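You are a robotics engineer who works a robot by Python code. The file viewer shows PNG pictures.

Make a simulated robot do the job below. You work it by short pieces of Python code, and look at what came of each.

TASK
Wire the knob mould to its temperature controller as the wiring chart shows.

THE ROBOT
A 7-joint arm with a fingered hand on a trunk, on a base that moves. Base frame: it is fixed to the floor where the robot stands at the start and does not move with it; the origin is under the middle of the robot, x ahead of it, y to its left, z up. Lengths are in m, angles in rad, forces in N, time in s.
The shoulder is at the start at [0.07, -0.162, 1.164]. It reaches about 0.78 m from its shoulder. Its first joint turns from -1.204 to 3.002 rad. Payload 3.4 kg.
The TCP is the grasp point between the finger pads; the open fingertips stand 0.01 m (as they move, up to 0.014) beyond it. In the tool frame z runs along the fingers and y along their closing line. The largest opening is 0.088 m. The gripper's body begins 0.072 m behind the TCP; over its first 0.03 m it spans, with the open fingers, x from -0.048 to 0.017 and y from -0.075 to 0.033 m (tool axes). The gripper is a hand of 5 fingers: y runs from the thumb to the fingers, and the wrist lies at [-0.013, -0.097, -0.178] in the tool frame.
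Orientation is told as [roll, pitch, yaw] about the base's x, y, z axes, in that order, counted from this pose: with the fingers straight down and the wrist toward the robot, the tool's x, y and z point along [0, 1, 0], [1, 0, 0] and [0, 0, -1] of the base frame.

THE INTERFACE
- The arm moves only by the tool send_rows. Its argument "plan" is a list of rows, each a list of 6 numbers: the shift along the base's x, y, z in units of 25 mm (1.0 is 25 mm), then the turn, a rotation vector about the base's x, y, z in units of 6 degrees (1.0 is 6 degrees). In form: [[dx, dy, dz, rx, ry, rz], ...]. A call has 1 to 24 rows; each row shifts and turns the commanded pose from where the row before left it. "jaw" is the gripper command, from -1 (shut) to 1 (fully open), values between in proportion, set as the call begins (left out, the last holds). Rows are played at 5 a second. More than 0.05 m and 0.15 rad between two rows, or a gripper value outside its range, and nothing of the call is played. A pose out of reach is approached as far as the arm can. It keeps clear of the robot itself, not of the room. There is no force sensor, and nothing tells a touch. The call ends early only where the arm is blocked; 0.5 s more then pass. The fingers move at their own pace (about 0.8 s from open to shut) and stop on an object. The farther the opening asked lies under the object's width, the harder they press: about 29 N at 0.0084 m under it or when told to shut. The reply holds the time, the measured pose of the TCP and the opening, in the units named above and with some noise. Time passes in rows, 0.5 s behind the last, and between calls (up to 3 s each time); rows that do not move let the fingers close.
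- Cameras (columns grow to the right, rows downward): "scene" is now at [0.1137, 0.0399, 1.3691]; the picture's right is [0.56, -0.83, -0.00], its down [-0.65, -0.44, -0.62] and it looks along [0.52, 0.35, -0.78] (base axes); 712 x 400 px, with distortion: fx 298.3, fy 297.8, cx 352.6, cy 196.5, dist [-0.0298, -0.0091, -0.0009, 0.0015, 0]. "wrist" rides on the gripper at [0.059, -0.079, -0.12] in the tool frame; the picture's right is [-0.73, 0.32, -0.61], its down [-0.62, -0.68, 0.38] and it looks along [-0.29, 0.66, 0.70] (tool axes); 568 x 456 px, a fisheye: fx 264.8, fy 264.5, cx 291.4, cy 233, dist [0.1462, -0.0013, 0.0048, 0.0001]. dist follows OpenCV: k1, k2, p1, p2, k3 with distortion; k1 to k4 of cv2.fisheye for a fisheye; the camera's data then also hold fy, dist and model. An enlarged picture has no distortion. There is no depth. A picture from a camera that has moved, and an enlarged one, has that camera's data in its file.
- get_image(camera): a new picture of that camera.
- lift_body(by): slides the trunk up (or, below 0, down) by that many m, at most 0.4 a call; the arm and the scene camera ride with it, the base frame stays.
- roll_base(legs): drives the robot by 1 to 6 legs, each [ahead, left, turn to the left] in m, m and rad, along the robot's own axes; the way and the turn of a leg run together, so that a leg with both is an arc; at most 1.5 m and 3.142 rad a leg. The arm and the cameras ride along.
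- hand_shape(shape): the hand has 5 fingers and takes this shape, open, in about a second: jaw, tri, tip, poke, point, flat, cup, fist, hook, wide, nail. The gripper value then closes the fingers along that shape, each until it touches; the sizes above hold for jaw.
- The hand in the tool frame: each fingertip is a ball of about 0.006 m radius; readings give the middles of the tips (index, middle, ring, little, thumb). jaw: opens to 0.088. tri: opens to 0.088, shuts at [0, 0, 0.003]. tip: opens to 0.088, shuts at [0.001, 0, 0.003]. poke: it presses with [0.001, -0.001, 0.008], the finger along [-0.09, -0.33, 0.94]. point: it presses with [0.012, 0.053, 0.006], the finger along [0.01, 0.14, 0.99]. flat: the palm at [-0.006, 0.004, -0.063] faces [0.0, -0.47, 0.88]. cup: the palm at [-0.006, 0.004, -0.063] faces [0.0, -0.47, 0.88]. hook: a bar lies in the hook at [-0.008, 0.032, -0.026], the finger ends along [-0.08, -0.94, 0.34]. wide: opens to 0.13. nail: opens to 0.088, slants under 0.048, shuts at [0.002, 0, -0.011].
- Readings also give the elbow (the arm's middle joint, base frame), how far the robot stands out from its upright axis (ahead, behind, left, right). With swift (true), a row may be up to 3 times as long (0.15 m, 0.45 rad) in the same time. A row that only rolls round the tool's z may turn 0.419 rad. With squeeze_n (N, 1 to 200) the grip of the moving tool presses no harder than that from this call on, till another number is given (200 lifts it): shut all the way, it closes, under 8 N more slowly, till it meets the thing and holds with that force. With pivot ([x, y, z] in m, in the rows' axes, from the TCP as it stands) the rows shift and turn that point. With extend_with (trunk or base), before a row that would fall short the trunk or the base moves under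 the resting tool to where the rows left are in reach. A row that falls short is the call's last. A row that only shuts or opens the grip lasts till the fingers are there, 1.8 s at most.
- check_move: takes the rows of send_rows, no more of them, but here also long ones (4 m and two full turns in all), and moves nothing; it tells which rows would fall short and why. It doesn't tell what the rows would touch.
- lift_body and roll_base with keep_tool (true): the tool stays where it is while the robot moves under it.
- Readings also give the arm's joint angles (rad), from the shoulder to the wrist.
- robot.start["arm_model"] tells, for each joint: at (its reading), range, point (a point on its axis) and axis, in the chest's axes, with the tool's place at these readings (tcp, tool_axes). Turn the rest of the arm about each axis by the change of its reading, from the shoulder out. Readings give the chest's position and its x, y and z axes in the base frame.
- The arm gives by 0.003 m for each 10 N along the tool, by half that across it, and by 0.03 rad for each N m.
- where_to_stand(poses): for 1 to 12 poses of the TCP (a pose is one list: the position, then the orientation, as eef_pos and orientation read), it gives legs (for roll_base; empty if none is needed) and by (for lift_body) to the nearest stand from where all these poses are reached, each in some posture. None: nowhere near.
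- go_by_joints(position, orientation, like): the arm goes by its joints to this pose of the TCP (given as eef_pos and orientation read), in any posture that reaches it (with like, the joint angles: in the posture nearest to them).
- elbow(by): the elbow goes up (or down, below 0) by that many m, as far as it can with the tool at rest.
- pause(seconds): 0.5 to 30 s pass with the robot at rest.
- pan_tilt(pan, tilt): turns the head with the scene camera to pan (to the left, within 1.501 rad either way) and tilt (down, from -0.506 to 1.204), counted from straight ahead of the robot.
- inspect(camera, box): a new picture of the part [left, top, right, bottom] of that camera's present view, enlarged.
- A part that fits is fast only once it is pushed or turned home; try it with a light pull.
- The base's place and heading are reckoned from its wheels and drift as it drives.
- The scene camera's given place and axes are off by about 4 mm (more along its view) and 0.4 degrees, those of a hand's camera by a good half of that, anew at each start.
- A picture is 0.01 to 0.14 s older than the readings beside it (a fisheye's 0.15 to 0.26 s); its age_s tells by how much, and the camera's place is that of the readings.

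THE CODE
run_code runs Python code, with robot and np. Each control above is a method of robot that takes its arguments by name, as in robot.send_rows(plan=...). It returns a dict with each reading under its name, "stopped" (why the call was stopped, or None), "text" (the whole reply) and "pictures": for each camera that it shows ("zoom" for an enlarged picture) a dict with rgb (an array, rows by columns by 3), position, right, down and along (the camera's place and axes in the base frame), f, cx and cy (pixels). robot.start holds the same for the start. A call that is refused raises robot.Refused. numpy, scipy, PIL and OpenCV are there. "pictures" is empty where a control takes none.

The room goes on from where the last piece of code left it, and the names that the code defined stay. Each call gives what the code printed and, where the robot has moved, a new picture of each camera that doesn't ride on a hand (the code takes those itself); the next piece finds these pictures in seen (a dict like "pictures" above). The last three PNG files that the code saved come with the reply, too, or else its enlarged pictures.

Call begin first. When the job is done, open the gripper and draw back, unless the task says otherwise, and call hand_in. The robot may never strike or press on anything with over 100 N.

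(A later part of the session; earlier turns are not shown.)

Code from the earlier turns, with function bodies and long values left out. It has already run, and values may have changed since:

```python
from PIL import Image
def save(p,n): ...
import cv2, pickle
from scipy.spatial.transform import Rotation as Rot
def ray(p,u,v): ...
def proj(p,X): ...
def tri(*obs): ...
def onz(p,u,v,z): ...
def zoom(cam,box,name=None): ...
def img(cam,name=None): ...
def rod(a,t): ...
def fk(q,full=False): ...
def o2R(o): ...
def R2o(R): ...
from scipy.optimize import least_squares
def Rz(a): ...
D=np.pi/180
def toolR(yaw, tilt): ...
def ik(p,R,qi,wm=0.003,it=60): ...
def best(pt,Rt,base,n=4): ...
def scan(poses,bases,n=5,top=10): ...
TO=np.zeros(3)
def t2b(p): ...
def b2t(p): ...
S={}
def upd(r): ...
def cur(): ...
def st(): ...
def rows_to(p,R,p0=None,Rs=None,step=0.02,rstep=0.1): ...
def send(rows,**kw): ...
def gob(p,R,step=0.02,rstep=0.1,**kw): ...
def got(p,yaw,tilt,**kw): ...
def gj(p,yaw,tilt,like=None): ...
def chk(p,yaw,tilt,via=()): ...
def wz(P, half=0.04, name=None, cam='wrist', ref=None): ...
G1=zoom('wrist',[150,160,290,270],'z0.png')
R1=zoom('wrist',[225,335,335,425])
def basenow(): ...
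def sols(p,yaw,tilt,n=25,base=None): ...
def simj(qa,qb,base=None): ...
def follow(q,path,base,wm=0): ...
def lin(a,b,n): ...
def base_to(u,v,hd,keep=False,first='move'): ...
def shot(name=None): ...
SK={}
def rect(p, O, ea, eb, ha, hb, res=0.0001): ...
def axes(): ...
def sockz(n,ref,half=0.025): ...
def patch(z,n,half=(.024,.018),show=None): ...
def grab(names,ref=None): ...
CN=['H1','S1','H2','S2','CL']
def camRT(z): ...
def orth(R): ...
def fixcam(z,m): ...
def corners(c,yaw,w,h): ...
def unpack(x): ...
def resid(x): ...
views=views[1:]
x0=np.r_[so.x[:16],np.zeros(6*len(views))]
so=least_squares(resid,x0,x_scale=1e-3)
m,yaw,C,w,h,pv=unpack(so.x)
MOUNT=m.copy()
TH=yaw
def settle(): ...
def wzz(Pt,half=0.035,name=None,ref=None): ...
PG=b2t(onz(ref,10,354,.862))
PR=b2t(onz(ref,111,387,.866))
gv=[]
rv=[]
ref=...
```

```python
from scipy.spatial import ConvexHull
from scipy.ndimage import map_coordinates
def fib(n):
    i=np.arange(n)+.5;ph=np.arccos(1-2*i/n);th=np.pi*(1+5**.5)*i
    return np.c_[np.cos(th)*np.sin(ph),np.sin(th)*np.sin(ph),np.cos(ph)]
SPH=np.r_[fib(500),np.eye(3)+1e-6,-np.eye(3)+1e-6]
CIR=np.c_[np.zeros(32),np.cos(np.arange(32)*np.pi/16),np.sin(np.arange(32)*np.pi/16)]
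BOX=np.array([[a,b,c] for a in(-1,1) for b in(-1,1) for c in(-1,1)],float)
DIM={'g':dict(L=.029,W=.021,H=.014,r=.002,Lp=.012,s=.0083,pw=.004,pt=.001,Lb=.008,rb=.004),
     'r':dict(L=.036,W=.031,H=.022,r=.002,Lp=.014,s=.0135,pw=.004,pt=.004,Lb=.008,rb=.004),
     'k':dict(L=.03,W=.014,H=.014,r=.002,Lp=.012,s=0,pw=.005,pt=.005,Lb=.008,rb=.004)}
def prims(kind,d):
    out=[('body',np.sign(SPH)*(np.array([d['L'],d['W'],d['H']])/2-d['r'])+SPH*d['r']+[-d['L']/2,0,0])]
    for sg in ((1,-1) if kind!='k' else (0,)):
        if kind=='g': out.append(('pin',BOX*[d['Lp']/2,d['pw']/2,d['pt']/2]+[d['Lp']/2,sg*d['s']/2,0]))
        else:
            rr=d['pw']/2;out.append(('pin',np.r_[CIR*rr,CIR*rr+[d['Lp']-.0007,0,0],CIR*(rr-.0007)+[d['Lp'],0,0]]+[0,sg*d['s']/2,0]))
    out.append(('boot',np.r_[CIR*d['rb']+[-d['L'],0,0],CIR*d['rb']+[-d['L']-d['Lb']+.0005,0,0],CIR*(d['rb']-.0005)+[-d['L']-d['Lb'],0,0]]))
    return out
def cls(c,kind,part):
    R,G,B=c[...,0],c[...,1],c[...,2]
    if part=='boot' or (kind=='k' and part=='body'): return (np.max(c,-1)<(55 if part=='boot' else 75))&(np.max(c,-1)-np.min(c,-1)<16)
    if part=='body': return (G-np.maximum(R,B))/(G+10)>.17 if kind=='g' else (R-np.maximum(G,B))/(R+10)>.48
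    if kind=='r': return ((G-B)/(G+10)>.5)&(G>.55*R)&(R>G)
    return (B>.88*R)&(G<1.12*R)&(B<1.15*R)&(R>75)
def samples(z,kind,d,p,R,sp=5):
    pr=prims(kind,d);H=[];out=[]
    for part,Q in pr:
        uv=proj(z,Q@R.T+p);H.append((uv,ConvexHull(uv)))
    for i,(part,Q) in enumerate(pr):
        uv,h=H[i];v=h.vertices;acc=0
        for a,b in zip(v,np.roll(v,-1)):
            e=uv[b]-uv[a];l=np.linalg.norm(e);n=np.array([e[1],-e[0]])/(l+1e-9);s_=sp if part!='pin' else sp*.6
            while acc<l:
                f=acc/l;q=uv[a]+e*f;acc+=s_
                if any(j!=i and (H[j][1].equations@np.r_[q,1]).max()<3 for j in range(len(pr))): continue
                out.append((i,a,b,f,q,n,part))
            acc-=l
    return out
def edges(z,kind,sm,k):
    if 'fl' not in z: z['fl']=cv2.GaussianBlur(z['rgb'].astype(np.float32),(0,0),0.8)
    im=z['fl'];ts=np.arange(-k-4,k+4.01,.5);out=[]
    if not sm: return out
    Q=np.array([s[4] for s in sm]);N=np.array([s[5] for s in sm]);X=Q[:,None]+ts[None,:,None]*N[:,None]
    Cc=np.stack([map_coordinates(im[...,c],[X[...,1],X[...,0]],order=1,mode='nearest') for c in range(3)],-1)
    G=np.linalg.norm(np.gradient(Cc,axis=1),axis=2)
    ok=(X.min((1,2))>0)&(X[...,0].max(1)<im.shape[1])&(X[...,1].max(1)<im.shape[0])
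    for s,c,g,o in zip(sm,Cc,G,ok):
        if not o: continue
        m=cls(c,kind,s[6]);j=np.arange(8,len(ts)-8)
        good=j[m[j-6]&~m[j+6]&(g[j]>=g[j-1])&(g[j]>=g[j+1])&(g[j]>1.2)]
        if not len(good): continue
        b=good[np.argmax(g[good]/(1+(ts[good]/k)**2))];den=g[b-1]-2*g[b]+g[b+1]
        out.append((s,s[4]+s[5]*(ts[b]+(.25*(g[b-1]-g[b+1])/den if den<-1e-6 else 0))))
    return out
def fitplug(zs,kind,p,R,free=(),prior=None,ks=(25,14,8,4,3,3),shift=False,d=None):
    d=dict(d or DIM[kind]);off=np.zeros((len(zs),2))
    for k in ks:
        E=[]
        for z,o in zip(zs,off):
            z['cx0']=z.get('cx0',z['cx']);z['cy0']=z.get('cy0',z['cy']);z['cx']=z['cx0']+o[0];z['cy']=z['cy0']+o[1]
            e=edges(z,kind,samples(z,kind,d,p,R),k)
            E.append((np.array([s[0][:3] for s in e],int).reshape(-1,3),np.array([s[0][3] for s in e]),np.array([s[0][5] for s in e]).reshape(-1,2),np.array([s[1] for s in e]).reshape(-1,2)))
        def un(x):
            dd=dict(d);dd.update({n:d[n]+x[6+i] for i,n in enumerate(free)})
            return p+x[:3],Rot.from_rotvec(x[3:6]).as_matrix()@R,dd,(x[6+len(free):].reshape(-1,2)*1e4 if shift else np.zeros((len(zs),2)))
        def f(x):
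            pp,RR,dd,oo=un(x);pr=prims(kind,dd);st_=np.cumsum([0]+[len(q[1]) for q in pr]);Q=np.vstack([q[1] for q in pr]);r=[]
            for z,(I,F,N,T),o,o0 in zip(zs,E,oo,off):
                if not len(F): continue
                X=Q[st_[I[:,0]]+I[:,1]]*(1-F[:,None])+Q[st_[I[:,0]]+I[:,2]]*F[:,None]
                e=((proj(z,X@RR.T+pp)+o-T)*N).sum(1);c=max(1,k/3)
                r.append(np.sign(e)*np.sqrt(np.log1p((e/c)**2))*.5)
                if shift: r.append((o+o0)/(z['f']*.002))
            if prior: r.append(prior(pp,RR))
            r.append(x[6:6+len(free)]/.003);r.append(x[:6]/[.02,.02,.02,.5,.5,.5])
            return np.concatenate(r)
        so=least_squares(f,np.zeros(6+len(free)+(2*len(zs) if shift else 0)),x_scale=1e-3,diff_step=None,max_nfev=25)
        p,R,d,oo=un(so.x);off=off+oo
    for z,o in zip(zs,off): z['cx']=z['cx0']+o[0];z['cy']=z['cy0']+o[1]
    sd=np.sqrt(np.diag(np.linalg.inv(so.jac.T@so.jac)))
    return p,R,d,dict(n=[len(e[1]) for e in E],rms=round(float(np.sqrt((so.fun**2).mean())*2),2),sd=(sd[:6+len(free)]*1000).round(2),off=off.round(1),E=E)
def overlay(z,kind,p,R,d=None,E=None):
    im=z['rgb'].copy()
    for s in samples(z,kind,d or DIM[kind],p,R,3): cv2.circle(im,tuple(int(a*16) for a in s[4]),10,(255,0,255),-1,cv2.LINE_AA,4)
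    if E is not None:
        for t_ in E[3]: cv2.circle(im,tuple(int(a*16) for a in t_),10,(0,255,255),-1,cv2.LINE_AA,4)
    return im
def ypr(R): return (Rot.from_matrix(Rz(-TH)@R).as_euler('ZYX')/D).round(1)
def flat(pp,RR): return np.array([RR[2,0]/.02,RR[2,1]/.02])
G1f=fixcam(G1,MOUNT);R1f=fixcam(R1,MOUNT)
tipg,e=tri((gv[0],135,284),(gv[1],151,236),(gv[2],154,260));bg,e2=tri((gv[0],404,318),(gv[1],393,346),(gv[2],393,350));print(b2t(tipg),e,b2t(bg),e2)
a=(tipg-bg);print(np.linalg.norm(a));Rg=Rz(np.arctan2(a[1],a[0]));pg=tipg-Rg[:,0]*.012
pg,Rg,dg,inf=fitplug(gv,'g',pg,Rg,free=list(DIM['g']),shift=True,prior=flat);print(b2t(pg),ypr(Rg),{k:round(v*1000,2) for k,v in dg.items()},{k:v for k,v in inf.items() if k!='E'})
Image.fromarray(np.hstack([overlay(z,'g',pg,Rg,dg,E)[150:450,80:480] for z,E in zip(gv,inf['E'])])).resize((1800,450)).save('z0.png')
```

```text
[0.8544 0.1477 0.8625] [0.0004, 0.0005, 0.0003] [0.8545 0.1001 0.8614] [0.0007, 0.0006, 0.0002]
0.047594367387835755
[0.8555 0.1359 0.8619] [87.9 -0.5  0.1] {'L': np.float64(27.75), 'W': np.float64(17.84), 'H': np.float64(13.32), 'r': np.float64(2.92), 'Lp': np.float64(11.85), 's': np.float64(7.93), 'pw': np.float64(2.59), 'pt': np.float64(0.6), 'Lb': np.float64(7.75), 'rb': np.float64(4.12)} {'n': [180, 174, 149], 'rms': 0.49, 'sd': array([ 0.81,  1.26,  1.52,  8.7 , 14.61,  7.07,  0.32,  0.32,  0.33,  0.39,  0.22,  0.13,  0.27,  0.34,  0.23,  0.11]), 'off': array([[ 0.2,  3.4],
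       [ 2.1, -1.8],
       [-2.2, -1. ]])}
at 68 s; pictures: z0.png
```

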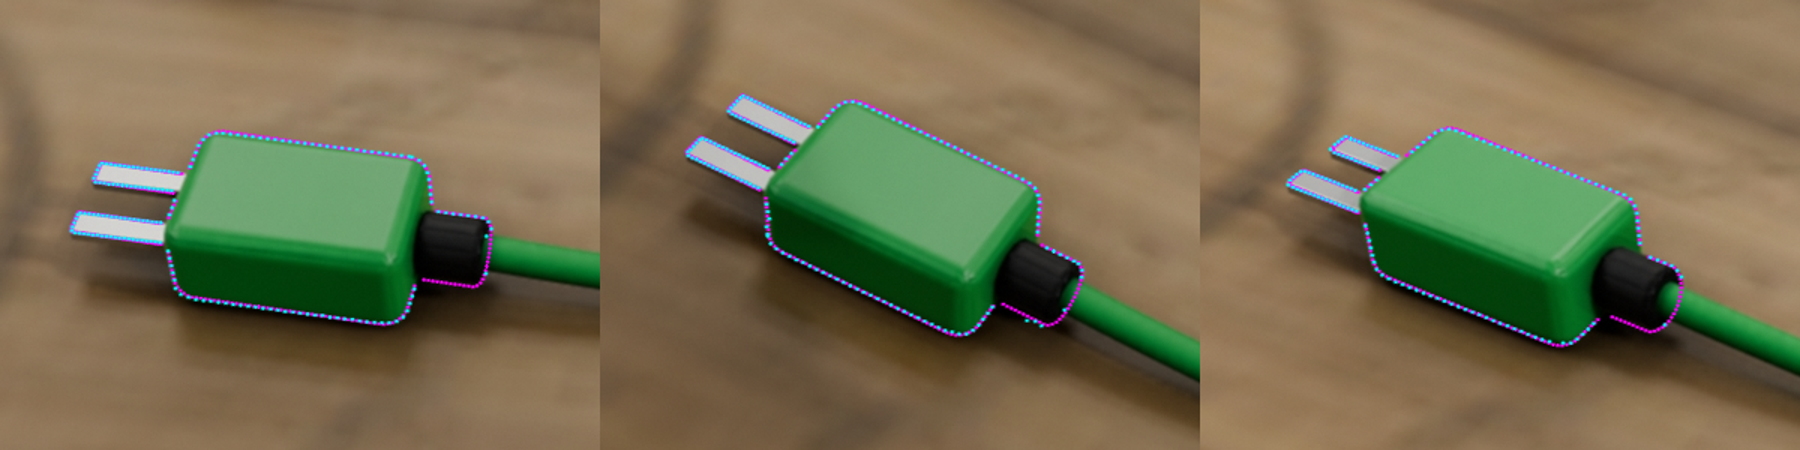

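```python
got([.80,.05,.95],90,25,);settle()
got([.90,.10,.0+.99],90,0) if False else None
got([.84,.075,.93],90,0);settle();st();ref=shot('w.png')
gv.append(wzz([.8555,.125,.862],.035,ref=ref))
got([.76,-.02,.93],90,0);settle();st();ref=shot()
rv.append(wzz(PR,.04,ref=ref))
pg,Rg,dg,inf=fitplug(gv,'g',pg,Rg,free=list(DIM['g']),shift=True,prior=flat,d=dg,ks=(10,6,4,3,3));print(b2t(pg),ypr(Rg),{k:round(float(v*1000),2) for k,v in dg.items()},{k:v for k,v in inf.items() if k!='E'})
tipr,e=tri((rv[1],125,205),(rv[2],128,239));br,e2=tri((rv[1],412,333),(rv[2],412,348));print(b2t(tipr),e,b2t(br),e2)
a=tipr-br;Rr=Rz(np.arctan2(a[1],a[0]));pr_=tipr-Rr[:,0]*.014
zs=rv[1:]
pr_,Rr,dr,inf2=fitplug(zs,'r',pr_,Rr,free=[k for k in DIM['r'] if k!='pt'],shift=True,prior=flat);print(b2t(pr_),ypr(Rr),{k:round(float(v*1000),2) for k,v in dr.items()},{k:v for k,v in inf2.items() if k!='E'})
Image.fromarray(np.hstack([overlay(z,'r',pr_,Rr,dr,E) for z,E in zip(zs,inf2['E'])])).save('z0.png')
Image.fromarray(overlay(gv[-1],'g',pg,Rg,dg,inf['E'][-1])).save('z1.png')
```

```text
tcp(t) [0.8396 0.0758 0.9309] yaw 89.8 tilt 0.1 roll 0.0 w 0.0531 q [1.038, 1.333, -1.264, 1.548, 1.012, -0.838, 0.766] elbow [ 0.51 -0.04  1.17] stopped None
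tcp(t) [ 0.7595 -0.0191  0.9301] yaw 89.9 tilt -0.2 roll -0.2 w 0.0531 q [0.892, 1.676, -1.326, 1.703, 1.145, -0.571, 0.681] elbow [ 0.43 -0.09  1.22] stopped None
[0.8553 0.1358 0.8619] [87.6 -0.2 -0.1] {'L': 27.7, 'W': 17.7, 'H': 13.26, 'r': 2.79, 'Lp': 11.92, 's': 7.89, 'pw': 2.54, 'pt': 0.64, 'Lb': 7.83, 'rb': 4.09} {'n': [179, 174, 149, 143], 'rms': 0.52, 'sd': array([ 0.48,  0.75,  1.02,  7.83, 13.39,  5.13,  0.28,  0.28,  0.32,  0.37,  0.19,  0.1 ,  0.18,  0.27,  0.21,  0.09]), 'off': array([[ 0.3,  2.5],
       [ 2.7, -2.6],
       [-1.5, -1.6],
       [-1.6,  1.2]])}
[0.7679 0.0671 0.8639] [0.0005, 0.0005] [0.7691 0.0116 0.8625] [0.0002, 0.0002]
[0.7685 0.0549 0.859 ] [90.9  0.8 -0.7] {'L': 34.35, 'W': 25.49, 'H': 19.44, 'r': 2.36, 'Lp': 14.27, 's': 13.18, 'pw': 2.5, 'pt': 4.0, 'Lb': 8.07, 'rb': 3.92} {'n': [202, 207, 246], 'rms': 0.8, 'sd': array([ 0.37,  0.38,  1.08,  7.22, 11.32,  2.49,  0.23,  0.26,  0.39,  0.28,  0.16,  0.11,  0.05,  0.13,  0.07]), 'off': array([[ 7. , -0.6],
       [ 0.5, -7.6],
       [-7.8,  4.2]])}
at 76 s; pictures: scene, w.png, z0.png, z1.png
```

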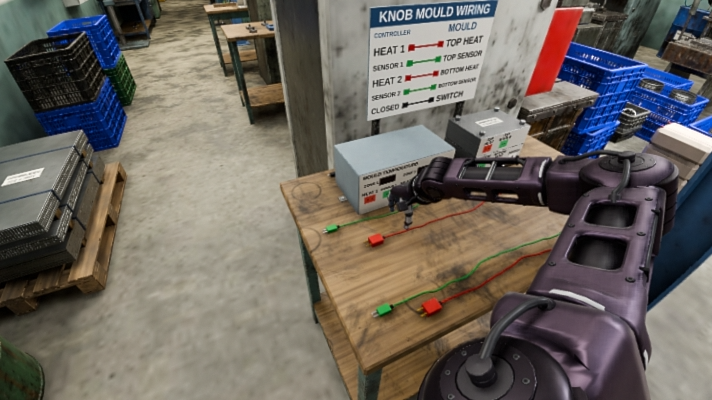

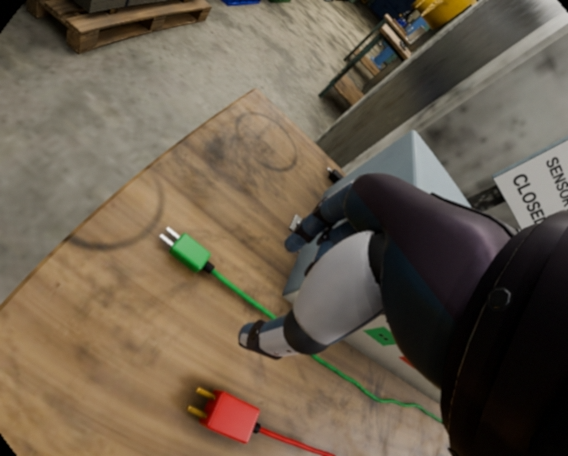

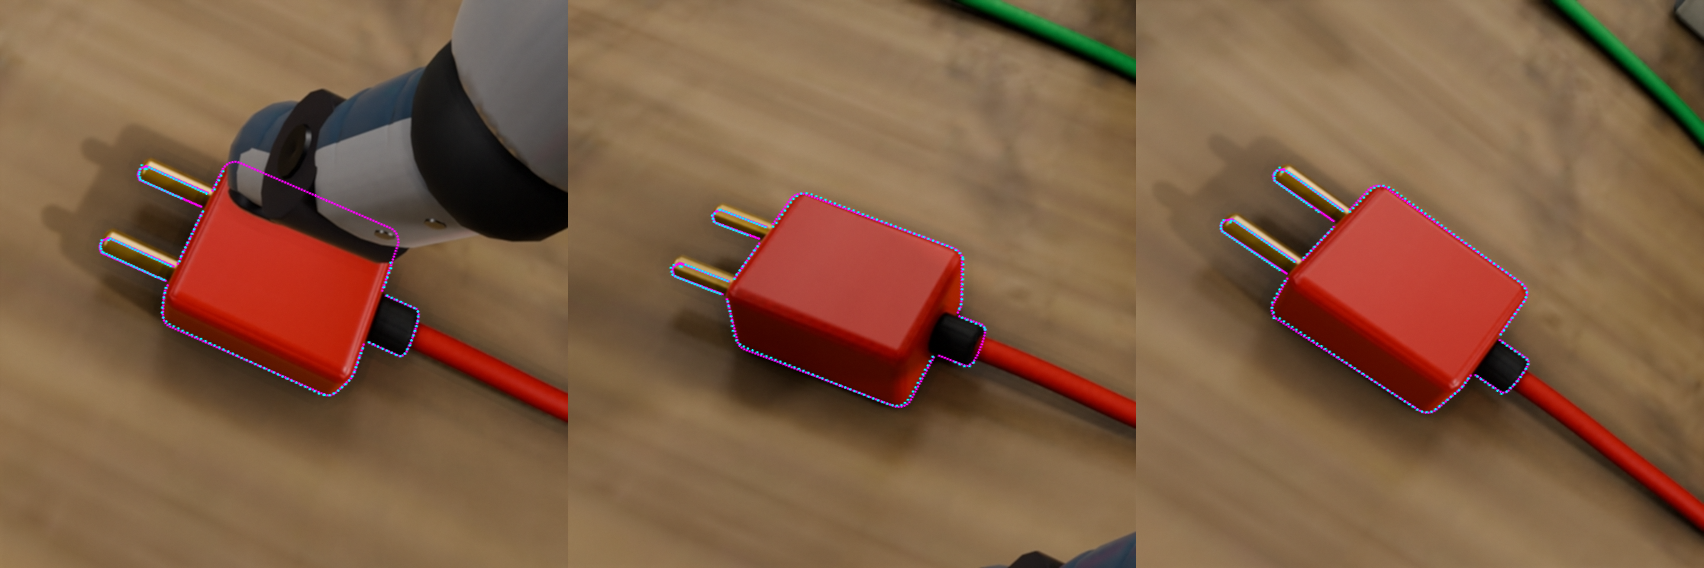

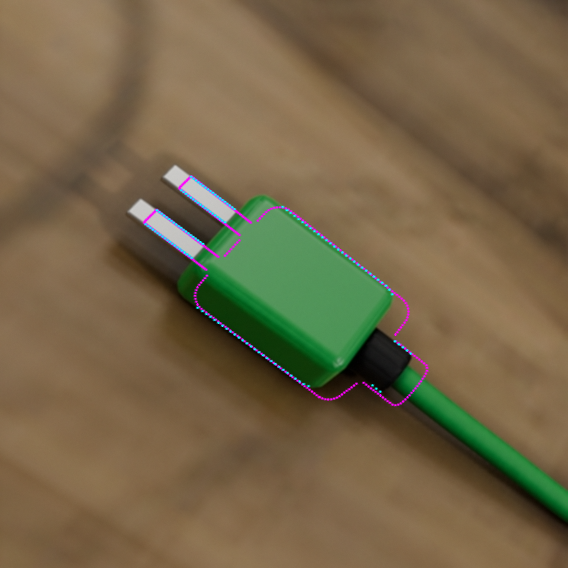

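```python
ZT=0.853
OB={'ctl':([.882,-.277,.8],[1.04,.033,.99]),'mould':([.88,-.58,.8],[1.025,-.368,1.012]),'table':([.5,-.8,.8],[1.11,.2,ZT]),'chart':([1.09,-.45,.8],[1.2,.02,1.4]),'wall':([1.15,-1.2,0],[2,.1,3]),'pillar':([.28,-1.15,0],[.6,-.84,3])}
def handpts(w):
    g=w/2+.006;pts=[]
    for s in np.linspace(0,1,5):
        pts+= [(0,g+.012*np.sin(s*2.2),.003-.05*s,.007+.004*s),(0,-g-(.05-g+.01)*s*.6,.003-.05*s,.007+.008*s)]
    for x in(-.038,-.024,-.01):
        for y in(-.003,.026):
            for z in(-.042,-.07,-.095): pts.append((x,y,z,.011))
    for x in(-.03,.003):
        for y in(-.04,-.01,.02): pts.append((x,y,-.09,.02))
    pts+=[(-.013,-.045,-.115,.042),(-.013,-.07,-.145,.048),(-.013,-.097,-.178,.055),(.063,-.089,-.131,.027)]
    return np.array(pts)
def clear(p,R,w=None):
    Hh=handpts(S['width'] if w is None else w);X=(Hh[:,:3]@R.T+p-TO)@Rz(TH);out={}
    for n,(a,b) in OB.items():
        d=np.linalg.norm(np.maximum(np.maximum(np.array(a)-X,X-np.array(b)),0),axis=1)-Hh[:,3];out[n]=(round(float(d.min()),4),int(d.argmin()))
    return out
def pathclear(p,R,w=None):
    p0,Rs=cur();rv=Rot.from_matrix(R@Rs.T).as_rotvec();bestc={}
    for s in np.linspace(0,1,21)[1:]:
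        for n,v in clear(p0+(p-p0)*s,Rot.from_rotvec(rv*s).as_matrix()@Rs,w).items(): bestc[n]=min(bestc.get(n,(9,0)),v)
    return bestc
def gob(p,R,step=0.02,rstep=0.1,mc=0.015,**kw):
    c=pathclear(p,R);bad={n:v for n,v in c.items() if v[0]<mc}
    if bad: raise Exception('too close '+str(bad))
    return send(rows_to(p,R,step=step,rstep=rstep),**kw)
print(clear(t2b([.84,.075,.93]),Rz(TH)@toolR(90*D,0),.053))
got([.74,-.05,.96],45,30,jaw=-0.3)
for p,y,tt in [([.74,-.05,.96],30,30),([.80,-.05,.96],30,30),([.80,-.15,.96],30,30),([.74,-.15,.91],30,30),([.76,-.15,1.03],30,30),([.76,-.15,.95],10,5),([.78,-.18,.92],0,45),([.78,-.18,.92],0,30),([.72,-.2,.93],60,10),([.72,-.12,.93],55,45)]:
    try: got(p,y,tt)
    except Exception as e: print(e);continue
    settle();st();views.append(grab(CN))
```

```text
{'ctl': (0.0055, 13), 'mould': (0.3936, 30), 'table': (0.067, 0), 'chart': (0.2028, 6), 'wall': (0.2555, 6), 'pillar': (0.8583, 36)}
tcp(t) [ 0.7418 -0.0507  0.9593] yaw 30.0 tilt 29.9 roll -0.1 w 0.0303 q [1.257, 1.812, -1.712, 1.951, 0.548, -0.841, 2.271] elbow [ 0.39 -0.1   1.22] stopped None
['H1', 'S1', 'H2', 'S2', 'CL']
tcp(t) [ 0.7995 -0.0501  0.9592] yaw 30.0 tilt 29.9 roll -0.1 w 0.0303 q [1.258, 1.649, -1.649, 1.731, 0.654, -0.826, 2.162] elbow [ 0.43 -0.09  1.21] stopped None
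['H1', 'S1', 'H2', 'S2']
tcp(t) [ 0.8021 -0.1508  0.9607] yaw 30.0 tilt 30.4 roll 0.3 w 0.0303 q [1.194, 1.684, -1.635, 1.398, 0.935, -0.524, 1.808] elbow [ 0.42 -0.09  1.21] stopped None
['H1', 'S1', 'H2', 'S2', 'CL']
tcp(t) [ 0.7382 -0.1486  0.9098] yaw 29.9 tilt 30.1 roll -0.3 w 0.0303 q [1.201, 1.791, -1.855, 1.573, 0.553, -0.428, 2.241] elbow [ 0.39 -0.1   1.22] stopped None
['S1', 'H2', 'S2', 'CL']
tcp(t) [ 0.7601 -0.1503  1.0314] yaw 29.8 tilt 29.8 roll -0.1 w 0.0303 q [1.093, 1.885, -1.395, 1.621, 1.056, -0.665, 1.693] elbow [ 0.37 -0.1   1.25] stopped None
['S1', 'H2', 'S2', 'CL']
tcp(t) [ 0.76   -0.1492  0.9478] yaw 10.2 tilt 4.9 roll 0.1 w 0.0303 q [1.019, 1.536, -1.316, 1.393, 0.922, -1.281, 1.819] elbow [ 0.46 -0.08  1.2 ] stopped None
['H2', 'S2', 'CL']
tcp(t) [ 0.7812 -0.1819  0.9199] yaw -0.2 tilt 45.0 roll 0.3 w 0.0303 q [0.824, 1.609, -1.532, 1.473, 0.311, -0.782, 3.03] elbow [ 0.44 -0.08  1.2 ] stopped None
['S1', 'H2', 'S2', 'CL']
tcp(t) [ 0.7799 -0.1803  0.9212] yaw -0.1 tilt 30.2 roll 0.0 w 0.0303 q [0.883, 1.578, -1.431, 1.4, 0.689, -0.899, 2.489] elbow [ 0.45 -0.08  1.2 ] stopped None
['H2', 'S2', 'CL']
tcp(t) [ 0.7199 -0.1985  0.9292] yaw 60.3 tilt 9.9 roll -0.1 w 0.0303 q [0.77, 1.773, -1.48, 1.258, 1.977, -0.312, 0.291] elbow [ 0.4  -0.09  1.24] stopped None
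['H1', 'S1', 'H2', 'S2', 'CL']
tcp(t) [ 0.7204 -0.1197  0.9297] yaw 55.0 tilt 44.6 roll -0.1 w 0.0303 q [1.876, 1.979, -2.3, 1.412, 2.51, -0.298, -0.129] elbow [ 0.33 -0.11  1.17] stopped None
['H1', 'S1', 'H2', 'S2', 'CL']
at 101 s; pictures: scene, 232_zoom.png, 233_zoom.png, 234_zoom.png
```

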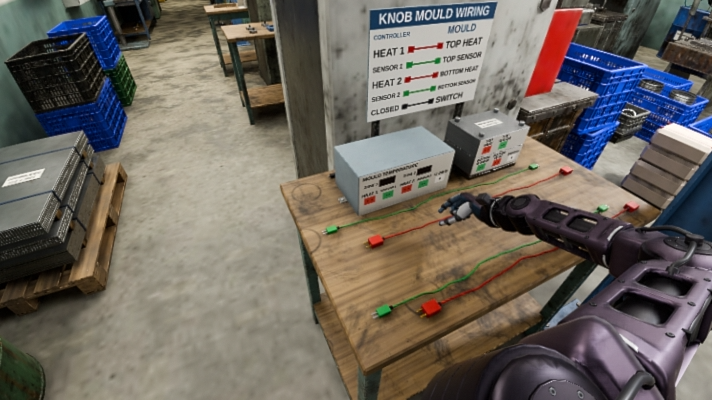

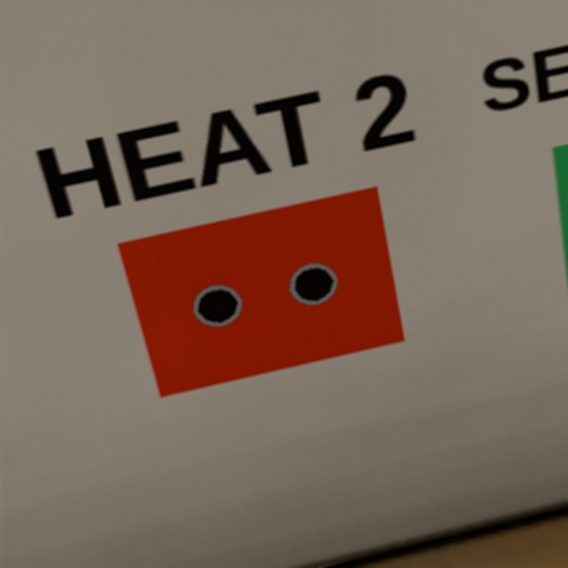

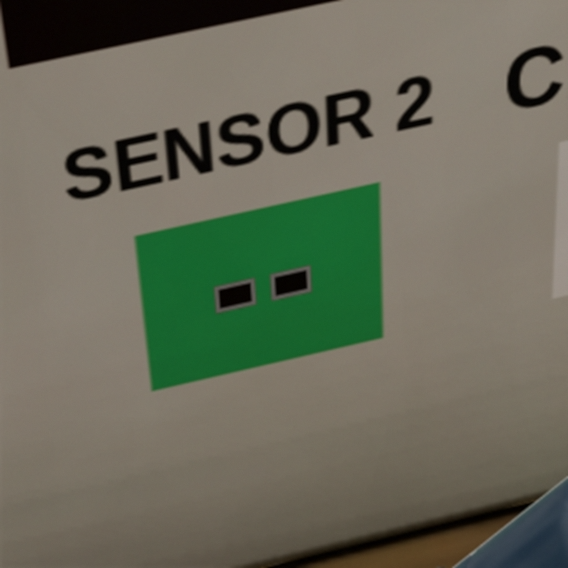

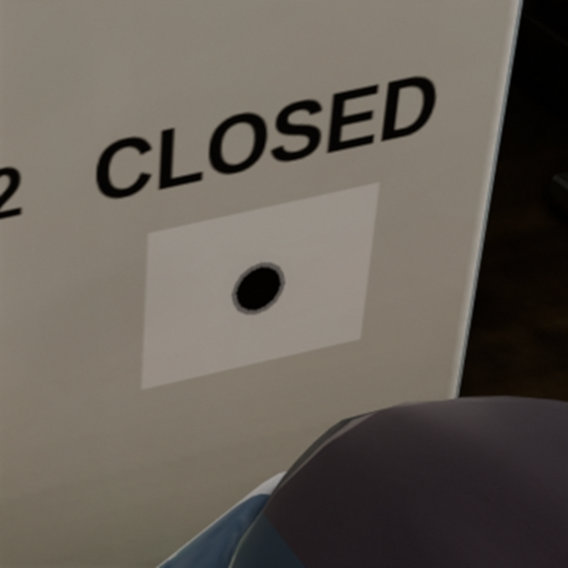

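```python
def resid2(x,usef=True):
    m,yaw,C,w,h,pv=unpack(x[2:]);r=[]
    for i,vw in enumerate(views):
        for n,z,c in vw:
            zz=fixcam(z,m+pv[i]);zz['f']=z['f']*(1+x[0]*usef)
            r+=list(((proj(zz,corners(C[n]+[0,0,x[1]*(CN.index(n)-2)],yaw,w,h))-c)/z['f']/0.0005).ravel())
    r+=list((pv/[.0004,.0004,.0004,.001,.001,.001]).ravel())
    r+=list(m/[.004,.004,.004,.006,.006,.006])+[x[0]/.02,x[1]/.001]
    return np.array(r)
for usef in(True,False):
    x0=np.r_[0,0,so.x[:16],np.zeros(6*len(views))]
    s2=least_squares(resid2,x0,x_scale=1e-3,args=(usef,));m,yaw,C,w,h,pv=unpack(s2.x[2:])
    print(s2.x[:2],'mount',m,'yaw',yaw/D,s2.x[9:18],s2.cost)
    print(np.sqrt(np.diag(np.linalg.inv(s2.jac.T@s2.jac)))[:18]*1000)
print((pv*1000).round(1))
```

```text
[-0. -0.] mount [ 0.0044 -0.0007  0.0016 -0.0023 -0.0015  0.0016] yaw 24.079519316106836 [ 0.8777  0.9014  0.0343  0.0242 -0.0016 -0.0599 -0.122  -0.1801 -0.2402] 102.3724205650278
[0.7414 0.0297 0.3946 0.4742 0.5905 0.6226 0.9218 1.1396 1.4143 0.5021 0.6663 0.0567 0.0451 1.1211 1.0975 1.0854 1.0891 1.1078]
[ 0. -0.] mount [ 0.0044 -0.0007  0.0016 -0.0023 -0.0015  0.0017] yaw 24.07923376266044 [ 0.8777  0.9014  0.0343  0.0242 -0.0016 -0.0599 -0.122  -0.1801 -0.2402] 102.37381852149936
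[20.      0.0266  0.3892  0.4735  0.5789  0.6225  0.9205  1.1299  1.4112  0.5011  0.6647  0.0564  0.0449  1.1184  1.094   1.0809  1.0832  1.0999]
[[ 0.5 -0.2 -0.8  0.4  0.6  0.1]
 [-0.4  0.1 -0.9  0.8  0.6  0.4]
 [ 0.3  0.2 -0.5 -0.2  0.8  0.1]
 [ 0.2  0.1 -0.2 -0.5 -0.   0.2]
 [ 0.4 -0.  -0.  -0.1  0.4  0.4]
 [-0.9  0.3  0.6 -1.  -1.  -0.1]
 [-0.3  0.5  1.3 -1.  -0.5 -0.7]
 [-0.2 -0.4  0.2  0.4 -0.2  0.1]
 [ 0.1 -0.5 -0.3 -1.4 -0.3  1.2]
 [-0.1  0.3  0.5 -0.4 -0.2 -0.9]
 [-0.1 -1.   0.2  1.2  0.3  1.4]
 [ 0.2 -0.2 -0.2  1.2  0.4 -0.2]
 [ 0.4 -0.2  0.9  0.5  1.1  0.2]
 [ 0.   0.5 -0.2 -0.3 -0.5 -0.3]
 [ 0.1  0.3 -0.1  0.7 -1.4 -1.5]
 [-0.2  0.3 -0.5 -0.3 -0.4 -0.2]]
at 101 s; pictures: none, as the robot has not moved
```

```python
dM=m-MOUNT;MOUNT=m.copy();PW,PH=w,h;TH=yaw
for n in CN: SK[n]=b2t(C[n])
def refix(z):
    o=fixcam(z,dM);o['cx']=z.get('cx0',z['cx']);o['cy']=z.get('cy0',z['cy']);return o
gv=[refix(z) for z in gv];rv=[refix(z) for z in rv]
tipg,e=tri((gv[0],135,284),(gv[1],151,236),(gv[2],154,260),(gv[3],153,191));print(b2t(tipg),e)
pg=tipg-Rg[:,0]*.012
pg,Rg,dg,inf=fitplug(gv,'g',pg,Rg,free=list(DIM['g']),shift=True,prior=flat,d=dg);print(b2t(pg),ypr(Rg),{k:round(float(v*1000),2) for k,v in dg.items()},{k:v for k,v in inf.items() if k!='E'})
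_cls=cls
def cls(c,kind,part):
    R,G,B=c[...,0],c[...,1],c[...,2]
    if kind=='r' and part=='pin': return (((G-B)/(G+10)>.47)|(G>150))&(G>.55*R)&(R>G)
    return _cls(c,kind,part)
tipr,e=tri((rv[1],125,205),(rv[2],128,239),(rv[3],115,197));print(b2t(tipr),e)
pr_=tipr-Rr[:,0]*.014;dr['pw']=.004
zs=rv[1:]
pr_,Rr,dr,inf2=fitplug(zs,'r',pr_,Rr,free=[k for k in DIM['r'] if k not in('pt','pw')],shift=True,prior=flat,d=dr);print(b2t(pr_),ypr(Rr),{k:round(float(v*1000),2) for k,v in dr.items()},{k:v for k,v in inf2.items() if k!='E'})
Image.fromarray(np.hstack([overlay(z,'r',pr_,Rr,dr,E) for z,E in zip(zs,inf2['E'])])).save('z0.png')
Image.fromarray(np.hstack([overlay(z,'g',pg,Rg,dg,E)[100:450,80:480] for z,E in zip(gv,inf['E'])])).save('z1.png')
```

```text
[0.858  0.1482 0.8579] [0.0012, 0.0004, 0.0008, 0.0005]
[0.8592 0.1367 0.8567] [87.8 -0.4  0.4] {'L': 28.34, 'W': 18.33, 'H': 13.52, 'r': 3.11, 'Lp': 12.02, 's': 8.1, 'pw': 2.64, 'pt': 0.6, 'Lb': 7.93, 'rb': 4.12} {'n': [179, 175, 150, 237], 'rms': 0.59, 'sd': array([ 0.43,  0.51,  0.81,  6.96, 13.01,  4.11,  0.19,  0.22,  0.28,  0.27,  0.12,  0.1 ,  0.17,  0.25,  0.16,  0.08]), 'off': array([[ 5.2,  5.6],
       [ 4.7, -1.2],
       [-2.7, -6.2],
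       [-3.9, -0.5]])}
[0.7693 0.0665 0.86  ] [0.0012, 0.0007, 0.0015]
[0.7707 0.0533 0.8578] [90.1  0.6  0.5] {'L': 34.58, 'W': 26.25, 'H': 18.52, 'r': 2.7, 'Lp': 14.1, 's': 13.14, 'pw': 4.0, 'pt': 4.0, 'Lb': 8.01, 'rb': 3.93} {'n': [158, 200, 227], 'rms': 0.64, 'sd': array([ 0.36,  0.37,  1.06,  7.21, 11.83,  2.47,  0.22,  0.25,  0.34,  0.23,  0.13,  0.12,  0.12,  0.06]), 'off': array([[ 6. , -0.2],
       [-1.5, -5.9],
       [-5.1,  3.6]])}
at 101 s; pictures: z0.png, z1.png
```

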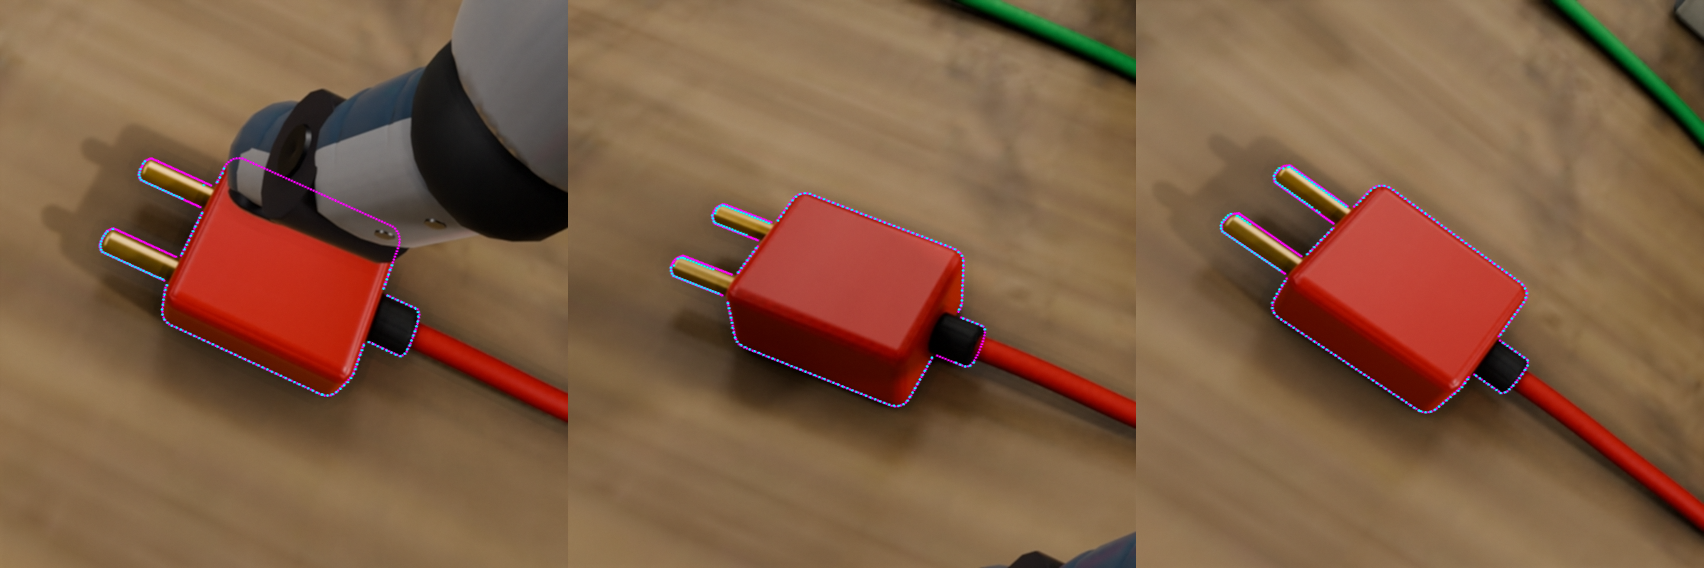

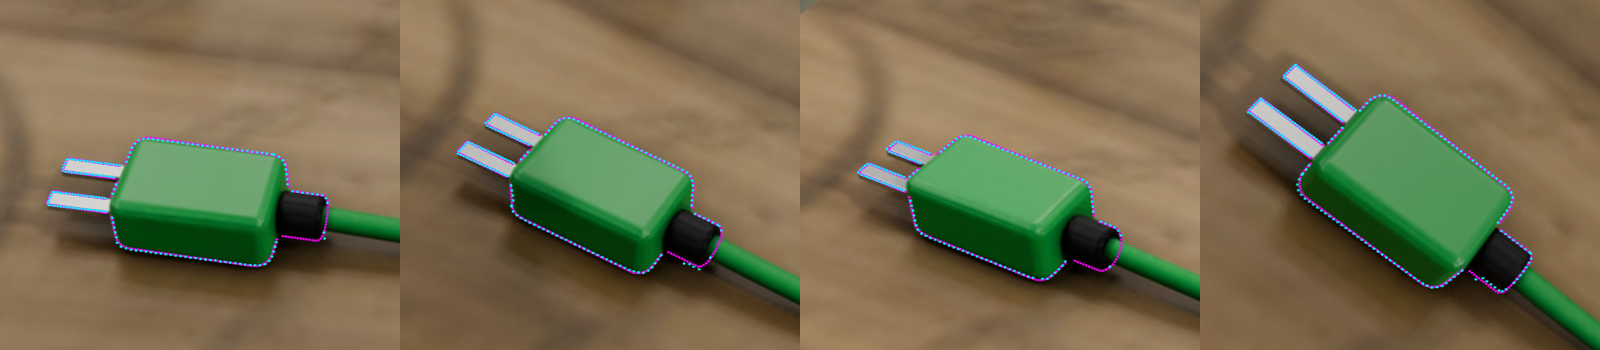

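```python
DIM['g'].update(L=.028,W=.018,H=.0132,r=.003,Lp=.012,s=.008,pw=.0026,pt=.0006,Lb=.008,rb=.004)
DIM['r'].update(L=.0341,W=.026,H=.0182,r=.0027,Lp=.014,s=.013,pw=.0035,Lb=.008,rb=.004)
PW,PH=.0341,.0241;ZT=.851
OB['table'][1][2]=ZT;OB['ctl'][0][0]=.878;OB['mould'][0][0]=.877
for tt in (15,20,25,30,35):
    c=clear(t2b([.859,.12,.861]),Rz(TH)@toolR(88*D,tt*D),.034);c2=clear(t2b([.86,-.405,.892]),Rz(TH)@toolR(0,tt*D),.018)
    Hh=handpts(.03);X=Hh[:,:3]@toolR(0,tt*D).T
    print(tt,c['ctl'],c['table'],c2['mould'],'spare fingers low',(X[10:,2]-Hh[10:,3]).min().round(4),'cam',X[-1].round(3))
robot.pan_tilt(pan=-45*D,tilt=0.75)
got([.78,.10,.93],88,25,jaw=-0.25);st()
ref=img('scene');hz=wz(cur()[0]+[0,0,.04],.09,'z0.png',cam='scene',ref=ref)
```

```text
15 (0.0138, 15) (0.0001, 0) (0.0092, 0) spare fingers low 0.0197 cam [0.027 0.089 0.143]
20 (0.0069, 15) (0.0002, 0) (0.009, 0) spare fingers low 0.0155 cam [0.014 0.089 0.145]
25 (0.0005, 15) (0.0003, 0) (0.0087, 0) spare fingers low 0.011 cam [0.002 0.089 0.145]
30 (-0.0053, 15) (0.0004, 0) (0.0085, 0) spare fingers low 0.0064 cam [-0.011  0.089  0.145]
35 (-0.0105, 15) (0.0005, 0) (0.0083, 0) spare fingers low 0.0016 cam [-0.024  0.089  0.143]
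tcp(t) [0.7786 0.0979 0.9307] yaw 87.7 tilt 25.4 roll 0.1 w 0.0325 q [1.063, 1.548, -1.508, 1.714, 1.381, -0.37, 0.806] elbow [ 0.46 -0.08  1.2 ] stopped None
at 106 s; pictures: scene, z0.png
```

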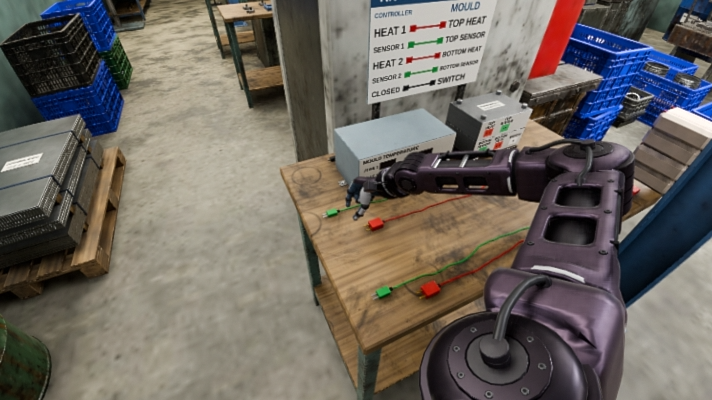

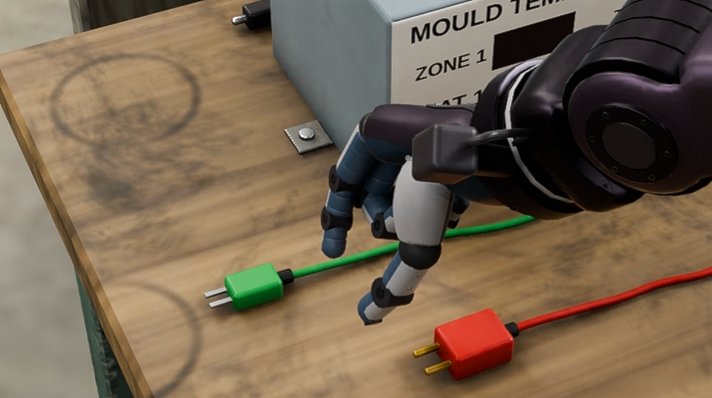

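```python
def fine(p,R,tol=0.0005,n=3,mc=-1,step=0.01,**kw):
    gob(p,R,mc=mc,step=step,**kw)
    for i in range(n):
        settle();pc,Rc=cur()
        if np.linalg.norm(pc-p)<tol and Rot.from_matrix(R@Rc.T).magnitude()<.005: break
        gob(p,R,mc=-1)
    else: settle()
TIP=np.array([.0005,0,.0026])
def grasp_pose(p,R,gx,tilt,dz=0):
    yaw=np.arctan2(R[1,0],R[0,0]);Rt=toolR(yaw,tilt*D)
    return p-gx*R[:,0]-Rt@TIP+[0,0,dz],Rt
def look(kind,p,R,name='z0.png',ontable=True,prior=None,half=.035,ks=(30,20,12,8,4,3,3)):
    z=wzz(b2t(p-.011*R[:,0]),half)
    if ontable and prior is None:
        prior=lambda pp,RR: np.r_[RR[2,0]/.03,RR[2,1]/.03,((pp-RR[:,0]*DIM[kind]['L']/2)[2]-ZT-DIM[kind]['H']/2)/.001]
    p2,R2,_,inf=fitplug([z],kind,p,R,prior=prior,ks=ks)
    print('plug',b2t(p2),ypr(R2),inf['n'],inf['rms'],inf['sd'])
    if name: Image.fromarray(overlay(z,kind,p2,R2,None,inf['E'][0])).save(name)
    return p2,R2,z
gp,gR=grasp_pose(pg,Rg,.016,17,.0005)
gob(gp+[0,0,.035],gR,mc=.008);settle();st()
p1,R1_,z=look('g',pg,Rg);shot('w.png')
print(S['fingertips'])
```

```text
Traceback (most recent call last):
  File "code31", line 21, in <module>
    gob(gp+[0,0,.035],gR,mc=.008);settle();st()
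    ~~~^^^^^^^^^^^^^^^^^^^^^^^^^^
  File "code27", line 26, in gob
    if bad: raise Exception('too close '+str(bad))
            ^^^^^^^^^^^^^^^^^^^^^^^^^^^^^^^^^^^^^^
Exception: too close {'ctl': (0.0073, 15)}
at 106 s; pictures: none, as the robot has not moved
```

```python
gp,gR=grasp_pose(pg,Rg,.014,10,.0005)
print(clear(gp,gR))
gob(gp+[0,0,.035],gR,mc=.01);settle();st()
p1,R1_,z=look('g',pg,Rg);shot('w.png')
print(S['fingertips'])
```

```text
{'ctl': (0.0229, 30), 'mould': (0.4101, 36), 'table': (-0.0014, 0), 'chart': (0.2003, 30), 'wall': (0.2478, 6), 'pillar': (0.8805, 36)}
tcp(t) [0.8599 0.1218 0.8949] yaw 88.3 tilt 9.9 roll 0.0 w 0.0325 q [1.115, 1.213, -1.464, 1.407, 1.084, -0.628, 0.878] elbow [ 0.53 -0.02  1.16] stopped None
plug [0.8586 0.1363 0.8585] [88.2 -0.7 -0.1] [187] 0.6 [ 0.32  0.09  0.69 17.64 19.87  9.19]
[[0.0, 0.022, 0.0029], [-0.0066, -0.0024, -0.0404], [-0.0207, -0.0062, -0.0464], [-0.0311, -0.0074, -0.0522], [-0.0002, -0.0231, 0.0013]]
at 109 s; pictures: scene, z0.png, w.png
```

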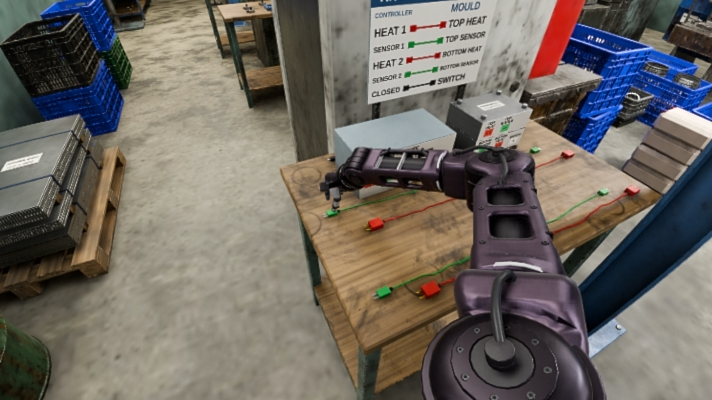

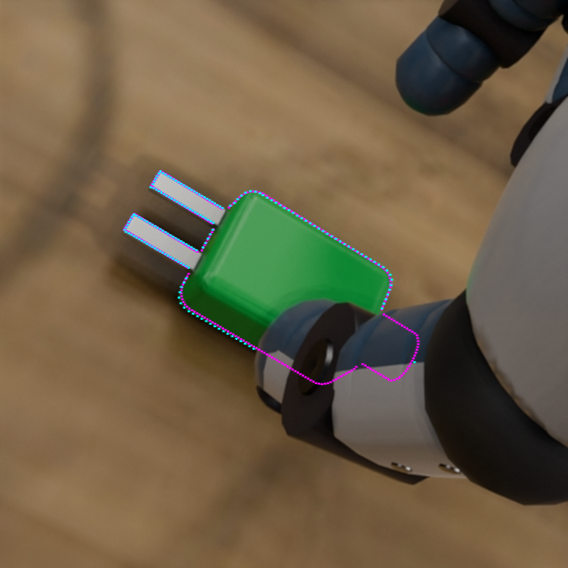

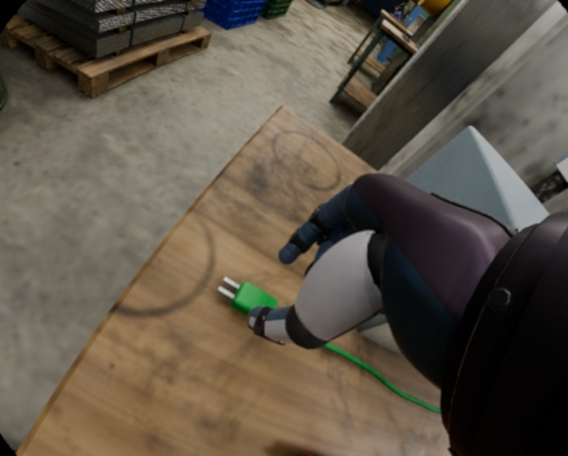

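```python
gp,gR=grasp_pose(p1,R1_,.014,10,.0007)
fine(gp,gR);st()
p2,R2,z=look('g',p1,R1_,'z0.png')
send([[0]*6]*2,jaw=-1,squeeze_n=30);settle();st();print(S['fingertips'])
p3,R3,z=look('g',p2,R2,'z1.png')
def intool(p,R):
    pc,Rc=cur();return Rc.T@(p-pc),Rc.T@R
print(intool(p3,R3))
hz=wz(cur()[0],.04,'z2.png',cam='scene')
```

```text
tcp(t) [0.8572 0.1196 0.8623] yaw 88.3 tilt 10.1 roll 0.1 w 0.0325 q [1.049, 1.173, -1.471, 1.33, 1.072, -0.545, 0.878] elbow [ 0.54 -0.01  1.15] stopped None
plug [0.857  0.1366 0.8592] [88.3 -1.4  0.6] [207] 0.64 [ 0.3   0.11  0.54 16.73 17.71 11.09]
tcp(t) [0.8571 0.1196 0.8623] yaw 88.3 tilt 10.1 roll 0.1 w 0.0113 q [1.049, 1.173, -1.471, 1.33, 1.072, -0.545, 0.878] elbow [ 0.54 -0.01  1.15] stopped None
[[0.0003, 0.0112, 0.0035], [-0.0071, -0.0015, -0.0499], [-0.0211, -0.0048, -0.0539], [-0.0305, -0.005, -0.058], [-0.0012, -0.0133, 0.0018]]
plug [0.8575 0.1363 0.8575] [91.8 -0.   0.4] [163] 0.5 [ 0.4   0.12  0.69 16.85 19.64 10.95]
(array([ 0.0155, -0.    ,  0.0077]), array([[ 0.9829, -0.0584,  0.1749],
       [-0.0607, -0.9981,  0.008 ],
       [ 0.1741, -0.0185, -0.9846]]))
at 116 s; pictures: scene, z0.png, z1.png, z2.png
```

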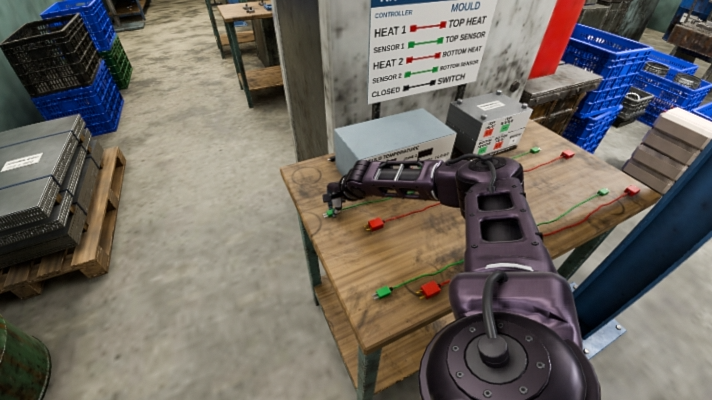

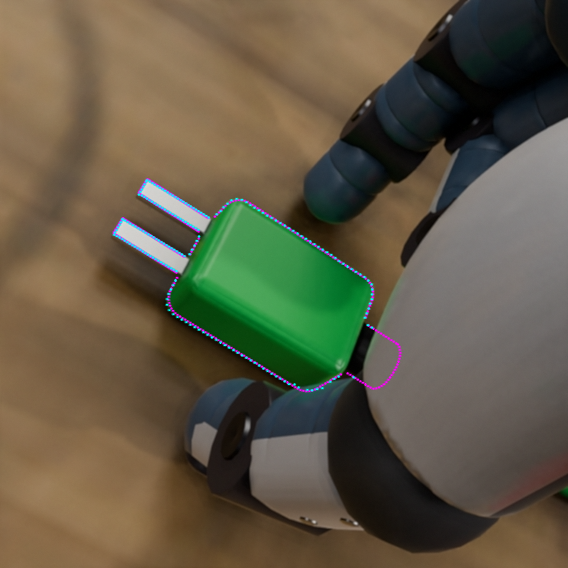

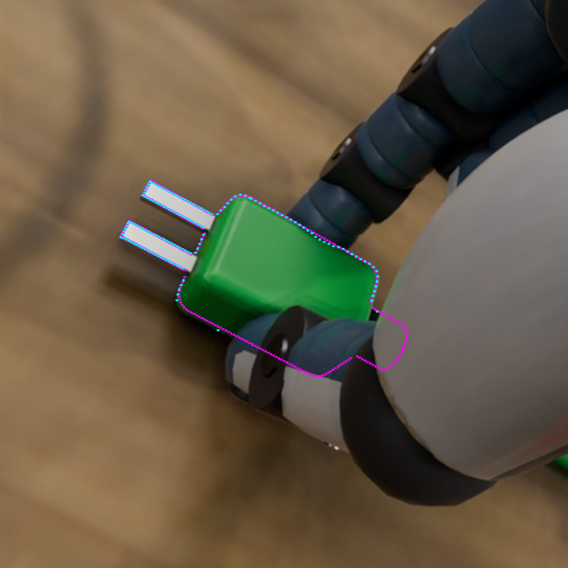

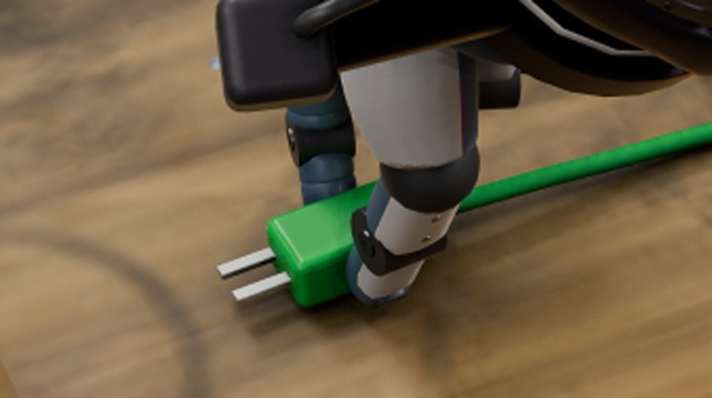

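```python
HP,HR=intool(p3,R3)
def held():
    pc,Rc=cur();return pc+Rc@HP,Rc@HR
def tips():
    f=np.array(S['fingertips']);return (f[0]+f[4])/2
def lookheld(kind,name='z0.png',sg=.0007,half=.03,ks=(30,20,12,8,4,3,3),update=True):
    global HP,HR
    p,R=held();g=HR.T@(tips()-HP);pc,Rc=cur();gw=pc+Rc@tips()
    prior=lambda pp,RR: np.r_[(pp+RR@g-gw)/sg,Rot.from_matrix(RR@R.T).as_rotvec()/.2]
    p2,R2,z=look(kind,p,R,name,prior=prior,half=half,ks=ks)
    hp,hr=intool(p2,R2);print(' slip mm',((hp-HP)*1000).round(2),'deg(plug axes)',(Rot.from_matrix(HR.T@hr).as_rotvec()/D).round(1),'grip in plug',((hr.T@(tips()-hp))*1000).round(1))
    if update: HP,HR=hp,hr
    return z
pc,Rc=cur();gob(pc+[0,0,.03],Rc,mc=-1,step=.008);settle();st();lookheld('g')
got([.815,.115,.90],88,10,step=.01);settle();st();lookheld('g','z1.png')
```

```text
tcp(t) [0.8589 0.1198 0.8918] yaw 88.3 tilt 10.1 roll 0.1 w 0.0112 q [1.096, 1.211, -1.445, 1.395, 1.096, -0.621, 0.857] elbow [ 0.53 -0.02  1.16] stopped None
plug [0.8602 0.1365 0.8872] [91.  -0.4 -0.2] [188] 0.59 [ 0.37  0.12  0.65 16.43 19.88 10.95]
 slip mm [ 0.17  0.79 -0.18] deg(plug axes) [-0.7 -0.4 -0.8] grip in plug [-16.    2.8   2.6]
tcp(t) [0.8151 0.1146 0.8992] yaw 87.6 tilt 10.0 roll 0.1 w 0.0108 q [1.042, 1.351, -1.431, 1.637, 0.948, -0.648, 1.051] elbow [ 0.5  -0.05  1.17] stopped None
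plug [0.8152 0.1323 0.8962] [91.2 -9.3 19.2] [41] 1.08 [ 0.59  0.34  0.93 60.7  55.07 27.33]
 slip mm [ 1.18 -1.38 -1.44] deg(plug axes) [19.5 -8.8  2.4] grip in plug [-14.6   2.1   2.8]
at 121 s; pictures: scene, z0.png, z1.png
```

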